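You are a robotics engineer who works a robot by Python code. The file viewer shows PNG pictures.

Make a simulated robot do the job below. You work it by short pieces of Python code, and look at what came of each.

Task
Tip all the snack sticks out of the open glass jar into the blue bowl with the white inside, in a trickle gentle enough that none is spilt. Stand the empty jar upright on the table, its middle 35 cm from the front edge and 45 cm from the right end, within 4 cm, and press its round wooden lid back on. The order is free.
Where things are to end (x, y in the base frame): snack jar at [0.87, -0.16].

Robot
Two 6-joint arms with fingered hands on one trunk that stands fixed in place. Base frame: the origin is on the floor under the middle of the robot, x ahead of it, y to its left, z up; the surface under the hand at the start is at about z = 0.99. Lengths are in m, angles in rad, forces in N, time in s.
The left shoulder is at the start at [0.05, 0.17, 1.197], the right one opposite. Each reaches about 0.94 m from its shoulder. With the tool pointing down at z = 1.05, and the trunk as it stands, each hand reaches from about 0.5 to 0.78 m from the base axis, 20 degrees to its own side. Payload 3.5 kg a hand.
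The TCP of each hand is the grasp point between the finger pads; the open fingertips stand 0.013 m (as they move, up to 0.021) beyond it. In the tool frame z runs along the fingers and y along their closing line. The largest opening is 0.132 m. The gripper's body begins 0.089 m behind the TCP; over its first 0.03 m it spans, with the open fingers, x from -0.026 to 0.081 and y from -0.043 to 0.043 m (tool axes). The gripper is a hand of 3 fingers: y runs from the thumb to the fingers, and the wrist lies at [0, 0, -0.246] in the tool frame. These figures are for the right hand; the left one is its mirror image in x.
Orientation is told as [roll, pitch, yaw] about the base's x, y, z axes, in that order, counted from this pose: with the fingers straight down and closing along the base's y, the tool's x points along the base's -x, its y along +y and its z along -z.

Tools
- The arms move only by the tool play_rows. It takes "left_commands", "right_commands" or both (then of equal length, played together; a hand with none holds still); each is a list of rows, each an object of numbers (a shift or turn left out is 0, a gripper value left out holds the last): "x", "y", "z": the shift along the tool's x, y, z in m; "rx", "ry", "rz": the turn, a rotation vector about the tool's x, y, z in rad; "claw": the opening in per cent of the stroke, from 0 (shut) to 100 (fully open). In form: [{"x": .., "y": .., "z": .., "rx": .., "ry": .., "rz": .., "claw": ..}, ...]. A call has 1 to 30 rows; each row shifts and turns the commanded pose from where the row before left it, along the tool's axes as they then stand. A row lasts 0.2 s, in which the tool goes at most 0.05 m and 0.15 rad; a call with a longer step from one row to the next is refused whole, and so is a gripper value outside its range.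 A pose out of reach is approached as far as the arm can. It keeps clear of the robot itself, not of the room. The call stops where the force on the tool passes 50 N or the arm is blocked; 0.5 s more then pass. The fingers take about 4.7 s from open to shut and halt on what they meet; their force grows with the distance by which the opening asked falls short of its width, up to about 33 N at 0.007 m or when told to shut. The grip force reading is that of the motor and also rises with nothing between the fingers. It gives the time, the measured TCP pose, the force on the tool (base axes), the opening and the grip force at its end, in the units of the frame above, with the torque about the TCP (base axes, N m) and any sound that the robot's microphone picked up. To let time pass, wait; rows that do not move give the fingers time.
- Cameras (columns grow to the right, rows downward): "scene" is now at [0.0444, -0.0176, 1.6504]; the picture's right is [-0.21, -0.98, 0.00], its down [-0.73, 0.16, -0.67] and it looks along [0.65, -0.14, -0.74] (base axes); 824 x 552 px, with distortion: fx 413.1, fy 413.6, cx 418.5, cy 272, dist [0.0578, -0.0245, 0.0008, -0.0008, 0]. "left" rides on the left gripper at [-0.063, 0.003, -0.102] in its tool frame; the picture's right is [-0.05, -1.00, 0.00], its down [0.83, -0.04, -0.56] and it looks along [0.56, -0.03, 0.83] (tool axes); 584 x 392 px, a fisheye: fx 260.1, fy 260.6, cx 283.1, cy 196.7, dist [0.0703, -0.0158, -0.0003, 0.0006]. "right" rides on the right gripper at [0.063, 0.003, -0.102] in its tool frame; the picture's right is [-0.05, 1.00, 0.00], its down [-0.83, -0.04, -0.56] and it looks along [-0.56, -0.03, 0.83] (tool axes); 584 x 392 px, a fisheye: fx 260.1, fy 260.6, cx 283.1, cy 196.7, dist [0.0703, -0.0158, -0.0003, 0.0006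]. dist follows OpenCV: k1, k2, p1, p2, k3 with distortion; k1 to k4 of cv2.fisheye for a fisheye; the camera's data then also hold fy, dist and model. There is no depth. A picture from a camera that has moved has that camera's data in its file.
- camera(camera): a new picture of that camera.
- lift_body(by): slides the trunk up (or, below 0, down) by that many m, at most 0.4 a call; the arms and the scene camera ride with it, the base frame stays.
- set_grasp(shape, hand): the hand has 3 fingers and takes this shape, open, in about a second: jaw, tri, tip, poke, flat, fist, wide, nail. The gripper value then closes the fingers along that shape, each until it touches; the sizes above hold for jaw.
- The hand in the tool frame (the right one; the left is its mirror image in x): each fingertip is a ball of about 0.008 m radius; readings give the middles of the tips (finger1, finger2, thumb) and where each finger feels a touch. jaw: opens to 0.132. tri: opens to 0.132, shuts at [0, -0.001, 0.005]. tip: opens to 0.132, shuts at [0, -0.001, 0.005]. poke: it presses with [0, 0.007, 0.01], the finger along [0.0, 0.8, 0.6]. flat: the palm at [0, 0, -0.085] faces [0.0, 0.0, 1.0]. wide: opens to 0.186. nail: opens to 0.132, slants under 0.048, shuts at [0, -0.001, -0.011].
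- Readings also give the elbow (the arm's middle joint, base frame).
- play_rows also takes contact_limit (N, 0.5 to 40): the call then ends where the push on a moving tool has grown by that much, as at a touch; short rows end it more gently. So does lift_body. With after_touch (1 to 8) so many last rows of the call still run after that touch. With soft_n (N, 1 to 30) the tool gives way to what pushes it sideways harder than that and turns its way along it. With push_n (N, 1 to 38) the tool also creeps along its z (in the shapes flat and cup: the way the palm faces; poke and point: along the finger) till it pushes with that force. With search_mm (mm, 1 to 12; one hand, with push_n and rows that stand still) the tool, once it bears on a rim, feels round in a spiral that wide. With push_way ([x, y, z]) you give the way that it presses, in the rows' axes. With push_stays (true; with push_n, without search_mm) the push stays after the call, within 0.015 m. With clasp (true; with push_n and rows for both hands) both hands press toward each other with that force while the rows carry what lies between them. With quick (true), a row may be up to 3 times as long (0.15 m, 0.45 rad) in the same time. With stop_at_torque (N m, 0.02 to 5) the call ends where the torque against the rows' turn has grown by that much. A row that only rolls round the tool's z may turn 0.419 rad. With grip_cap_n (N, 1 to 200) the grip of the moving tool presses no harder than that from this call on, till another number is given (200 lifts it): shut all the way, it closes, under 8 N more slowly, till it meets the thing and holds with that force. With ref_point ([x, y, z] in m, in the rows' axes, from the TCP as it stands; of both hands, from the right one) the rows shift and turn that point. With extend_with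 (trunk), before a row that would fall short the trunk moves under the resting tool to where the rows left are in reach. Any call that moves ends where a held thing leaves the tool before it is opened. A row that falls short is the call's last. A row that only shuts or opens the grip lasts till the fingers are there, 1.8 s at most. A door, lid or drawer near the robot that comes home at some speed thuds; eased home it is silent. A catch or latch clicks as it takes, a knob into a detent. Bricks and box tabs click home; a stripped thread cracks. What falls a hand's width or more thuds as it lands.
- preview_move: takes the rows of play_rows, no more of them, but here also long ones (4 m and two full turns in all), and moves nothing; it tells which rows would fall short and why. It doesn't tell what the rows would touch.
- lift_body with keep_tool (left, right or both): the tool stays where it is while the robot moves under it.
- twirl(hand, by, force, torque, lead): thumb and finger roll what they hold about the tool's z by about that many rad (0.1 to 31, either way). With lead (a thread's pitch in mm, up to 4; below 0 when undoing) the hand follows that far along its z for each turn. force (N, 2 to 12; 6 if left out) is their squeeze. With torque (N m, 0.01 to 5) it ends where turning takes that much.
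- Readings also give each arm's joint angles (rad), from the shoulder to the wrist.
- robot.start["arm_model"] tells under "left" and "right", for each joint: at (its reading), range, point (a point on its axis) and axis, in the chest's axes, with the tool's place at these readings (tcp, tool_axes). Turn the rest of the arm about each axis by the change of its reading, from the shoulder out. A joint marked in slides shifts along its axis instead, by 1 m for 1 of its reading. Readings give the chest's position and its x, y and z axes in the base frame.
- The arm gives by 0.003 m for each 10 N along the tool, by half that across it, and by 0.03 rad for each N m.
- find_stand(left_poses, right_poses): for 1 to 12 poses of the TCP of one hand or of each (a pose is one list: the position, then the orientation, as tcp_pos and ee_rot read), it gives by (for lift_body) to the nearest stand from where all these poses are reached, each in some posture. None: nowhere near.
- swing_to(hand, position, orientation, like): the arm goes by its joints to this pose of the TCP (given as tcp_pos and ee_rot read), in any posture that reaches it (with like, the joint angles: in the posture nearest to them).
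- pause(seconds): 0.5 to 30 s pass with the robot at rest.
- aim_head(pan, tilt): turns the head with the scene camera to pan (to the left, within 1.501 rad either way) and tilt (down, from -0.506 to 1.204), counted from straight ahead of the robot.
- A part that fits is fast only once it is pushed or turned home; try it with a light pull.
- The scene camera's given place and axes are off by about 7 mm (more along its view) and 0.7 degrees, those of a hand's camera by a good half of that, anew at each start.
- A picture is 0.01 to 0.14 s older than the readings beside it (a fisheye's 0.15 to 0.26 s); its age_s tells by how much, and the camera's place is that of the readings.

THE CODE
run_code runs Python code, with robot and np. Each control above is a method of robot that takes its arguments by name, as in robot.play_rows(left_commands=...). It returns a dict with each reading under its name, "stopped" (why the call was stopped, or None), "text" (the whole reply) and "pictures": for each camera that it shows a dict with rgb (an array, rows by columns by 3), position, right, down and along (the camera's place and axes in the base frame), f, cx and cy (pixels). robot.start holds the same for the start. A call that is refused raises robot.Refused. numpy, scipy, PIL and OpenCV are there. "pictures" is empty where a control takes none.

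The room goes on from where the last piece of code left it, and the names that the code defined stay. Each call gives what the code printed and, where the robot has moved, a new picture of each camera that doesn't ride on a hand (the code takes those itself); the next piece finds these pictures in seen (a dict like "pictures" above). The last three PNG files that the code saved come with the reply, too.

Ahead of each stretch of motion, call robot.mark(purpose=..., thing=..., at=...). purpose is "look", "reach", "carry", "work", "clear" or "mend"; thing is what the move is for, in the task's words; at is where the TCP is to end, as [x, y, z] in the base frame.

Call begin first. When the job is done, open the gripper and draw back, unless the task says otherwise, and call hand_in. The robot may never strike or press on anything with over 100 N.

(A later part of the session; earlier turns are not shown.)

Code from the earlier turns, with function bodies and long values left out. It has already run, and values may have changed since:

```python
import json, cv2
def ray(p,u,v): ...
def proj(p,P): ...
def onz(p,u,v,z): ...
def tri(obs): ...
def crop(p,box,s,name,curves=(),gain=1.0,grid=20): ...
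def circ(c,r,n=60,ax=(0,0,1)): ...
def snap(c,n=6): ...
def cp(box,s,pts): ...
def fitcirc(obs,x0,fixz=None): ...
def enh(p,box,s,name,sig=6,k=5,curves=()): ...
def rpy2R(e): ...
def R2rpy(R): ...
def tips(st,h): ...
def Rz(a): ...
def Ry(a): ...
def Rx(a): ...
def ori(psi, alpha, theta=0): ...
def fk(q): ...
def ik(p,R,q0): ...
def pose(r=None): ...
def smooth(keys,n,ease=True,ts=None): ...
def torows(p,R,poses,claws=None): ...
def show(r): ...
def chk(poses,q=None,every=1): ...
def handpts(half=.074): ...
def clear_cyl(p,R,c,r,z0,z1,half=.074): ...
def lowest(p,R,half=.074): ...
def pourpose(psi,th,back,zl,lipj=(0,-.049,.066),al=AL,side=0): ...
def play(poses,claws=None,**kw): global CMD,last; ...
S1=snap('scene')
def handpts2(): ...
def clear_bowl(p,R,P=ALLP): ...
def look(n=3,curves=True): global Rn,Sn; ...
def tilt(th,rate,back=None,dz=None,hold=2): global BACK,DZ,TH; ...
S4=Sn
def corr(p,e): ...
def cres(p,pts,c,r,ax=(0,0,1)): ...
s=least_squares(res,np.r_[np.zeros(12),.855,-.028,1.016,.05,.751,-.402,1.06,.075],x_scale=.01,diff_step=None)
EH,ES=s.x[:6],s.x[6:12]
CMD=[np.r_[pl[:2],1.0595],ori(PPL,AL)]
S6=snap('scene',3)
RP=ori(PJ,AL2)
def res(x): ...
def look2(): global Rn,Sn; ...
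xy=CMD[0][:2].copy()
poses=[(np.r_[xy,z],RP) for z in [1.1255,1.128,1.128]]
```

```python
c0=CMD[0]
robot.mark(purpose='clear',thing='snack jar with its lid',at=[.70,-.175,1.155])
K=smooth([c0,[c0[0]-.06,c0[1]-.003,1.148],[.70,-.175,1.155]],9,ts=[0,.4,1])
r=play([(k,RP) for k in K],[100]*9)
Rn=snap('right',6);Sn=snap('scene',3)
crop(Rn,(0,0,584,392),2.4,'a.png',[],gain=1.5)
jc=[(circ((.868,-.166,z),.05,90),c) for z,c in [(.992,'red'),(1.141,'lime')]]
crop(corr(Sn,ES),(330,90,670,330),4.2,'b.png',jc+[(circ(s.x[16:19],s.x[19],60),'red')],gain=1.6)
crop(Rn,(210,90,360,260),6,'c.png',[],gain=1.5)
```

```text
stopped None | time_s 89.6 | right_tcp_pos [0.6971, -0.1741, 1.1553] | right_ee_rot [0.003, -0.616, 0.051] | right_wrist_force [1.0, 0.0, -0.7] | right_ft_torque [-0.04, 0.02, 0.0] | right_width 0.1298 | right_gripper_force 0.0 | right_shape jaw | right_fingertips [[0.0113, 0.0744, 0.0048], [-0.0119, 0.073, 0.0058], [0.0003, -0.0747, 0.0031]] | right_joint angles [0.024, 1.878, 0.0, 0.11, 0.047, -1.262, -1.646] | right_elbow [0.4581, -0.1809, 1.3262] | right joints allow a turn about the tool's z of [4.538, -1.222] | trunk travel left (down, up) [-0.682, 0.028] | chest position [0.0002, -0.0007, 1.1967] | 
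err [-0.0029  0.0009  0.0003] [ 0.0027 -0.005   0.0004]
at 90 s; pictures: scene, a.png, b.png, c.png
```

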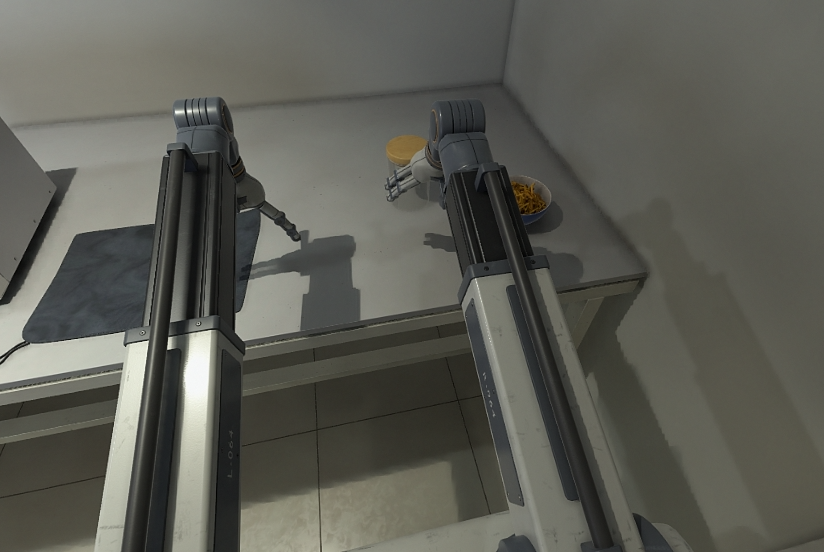

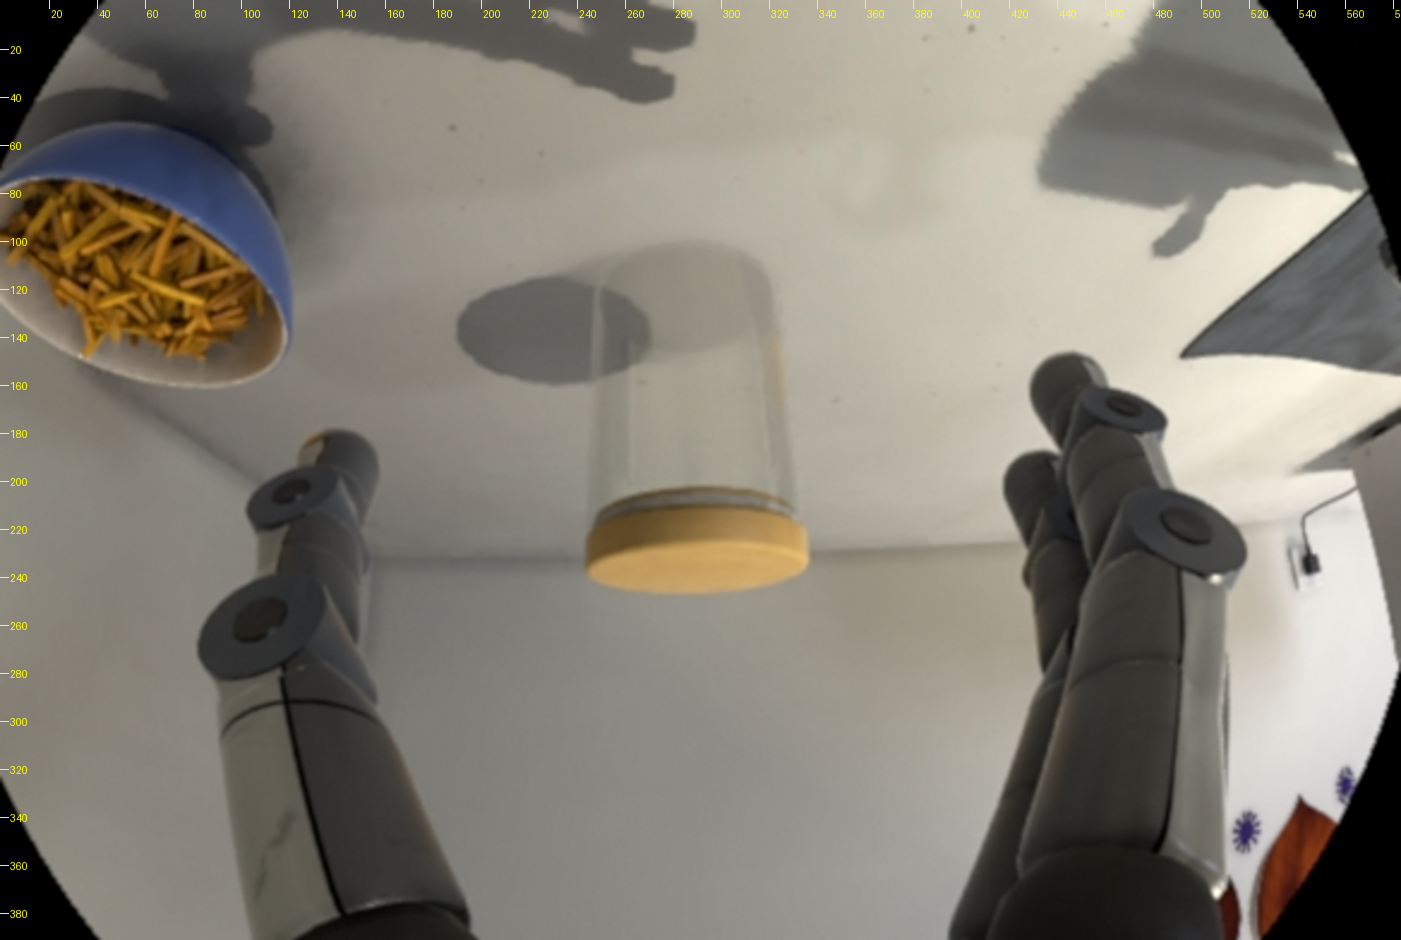

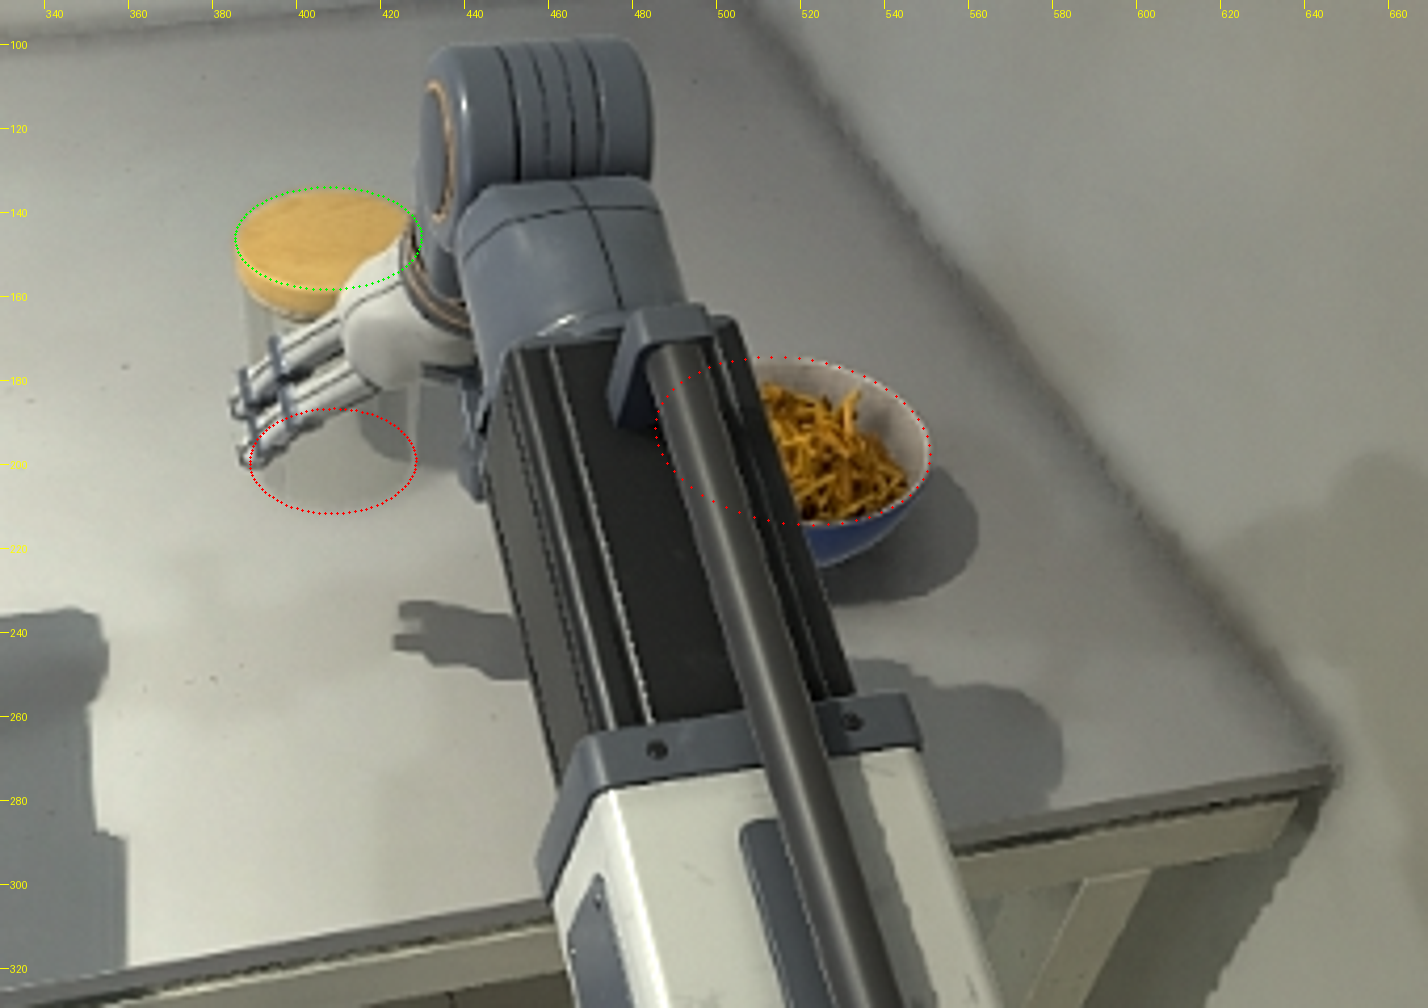

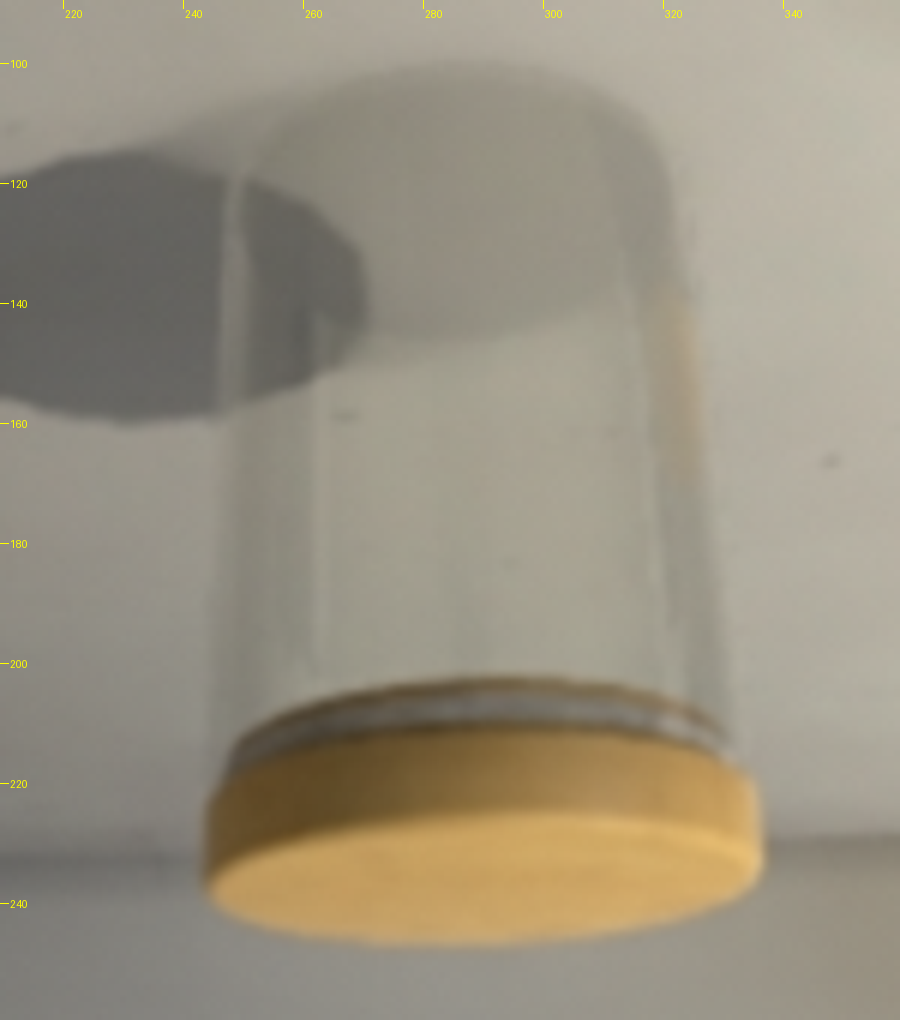

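```python
crop(S1,(450,130,610,270),6,'a.png',[],gain=2.0)
crop(S6,(450,130,610,270),6,'b.png',[],gain=2.0)
from scipy import ndimage
for nm,p in[('S4',S4),('S6',S6),('Sn',Sn),('Rn',Rn)]:
    h=cv2.cvtColor(p['rgb'].astype(np.uint8),cv2.COLOR_RGB2HSV)
    m=(h[...,0]>10)&(h[...,0]<28)&(h[...,1]>140)&(h[...,2]>35)
    lab,n=ndimage.label(ndimage.binary_dilation(m,iterations=2))
    print(nm,[(sl[1].start,sl[0].start,sl[1].stop,sl[0].stop,int(m[sl].sum())) for sl in ndimage.find_objects(lab)])
```

```text
S4 [(488, 179, 548, 216, 1157), (343, 192, 350, 199, 3), (362, 197, 369, 203, 2), (336, 201, 367, 212, 34), (367, 202, 372, 207, 1), (355, 205, 377, 220, 50)]
S6 [(488, 179, 548, 216, 1170), (355, 195, 360, 200, 1), (333, 196, 359, 213, 42)]
Sn [(415, 143, 420, 148, 1), (387, 145, 414, 156, 49), (509, 179, 548, 216, 651)]
Rn [(0, 73, 118, 152, 4874), (245, 210, 298, 236, 579)]
at 90 s; pictures: a.png, b.png
```

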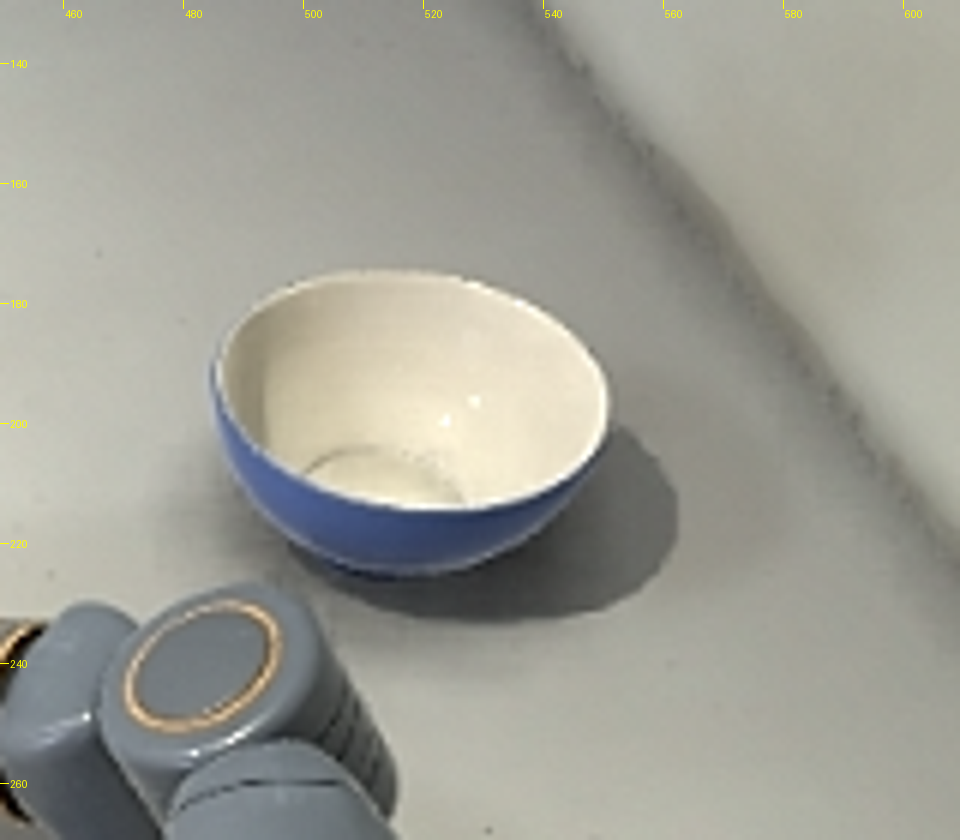

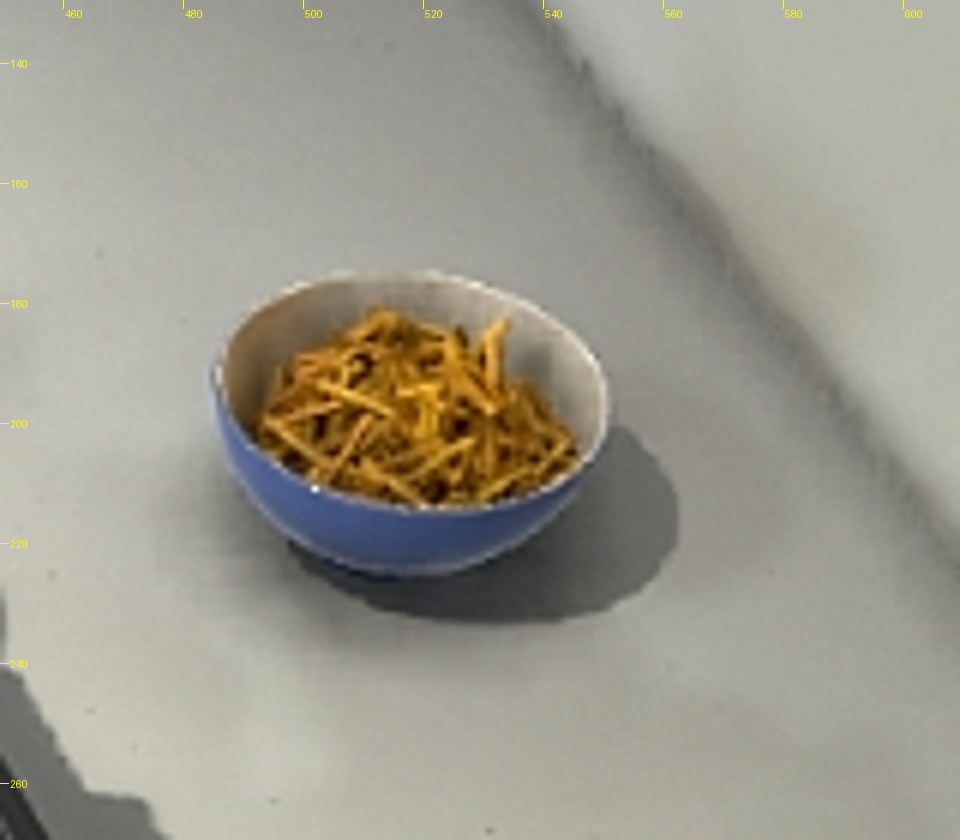

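Request:
hand_in()

```text
Handed in.
```

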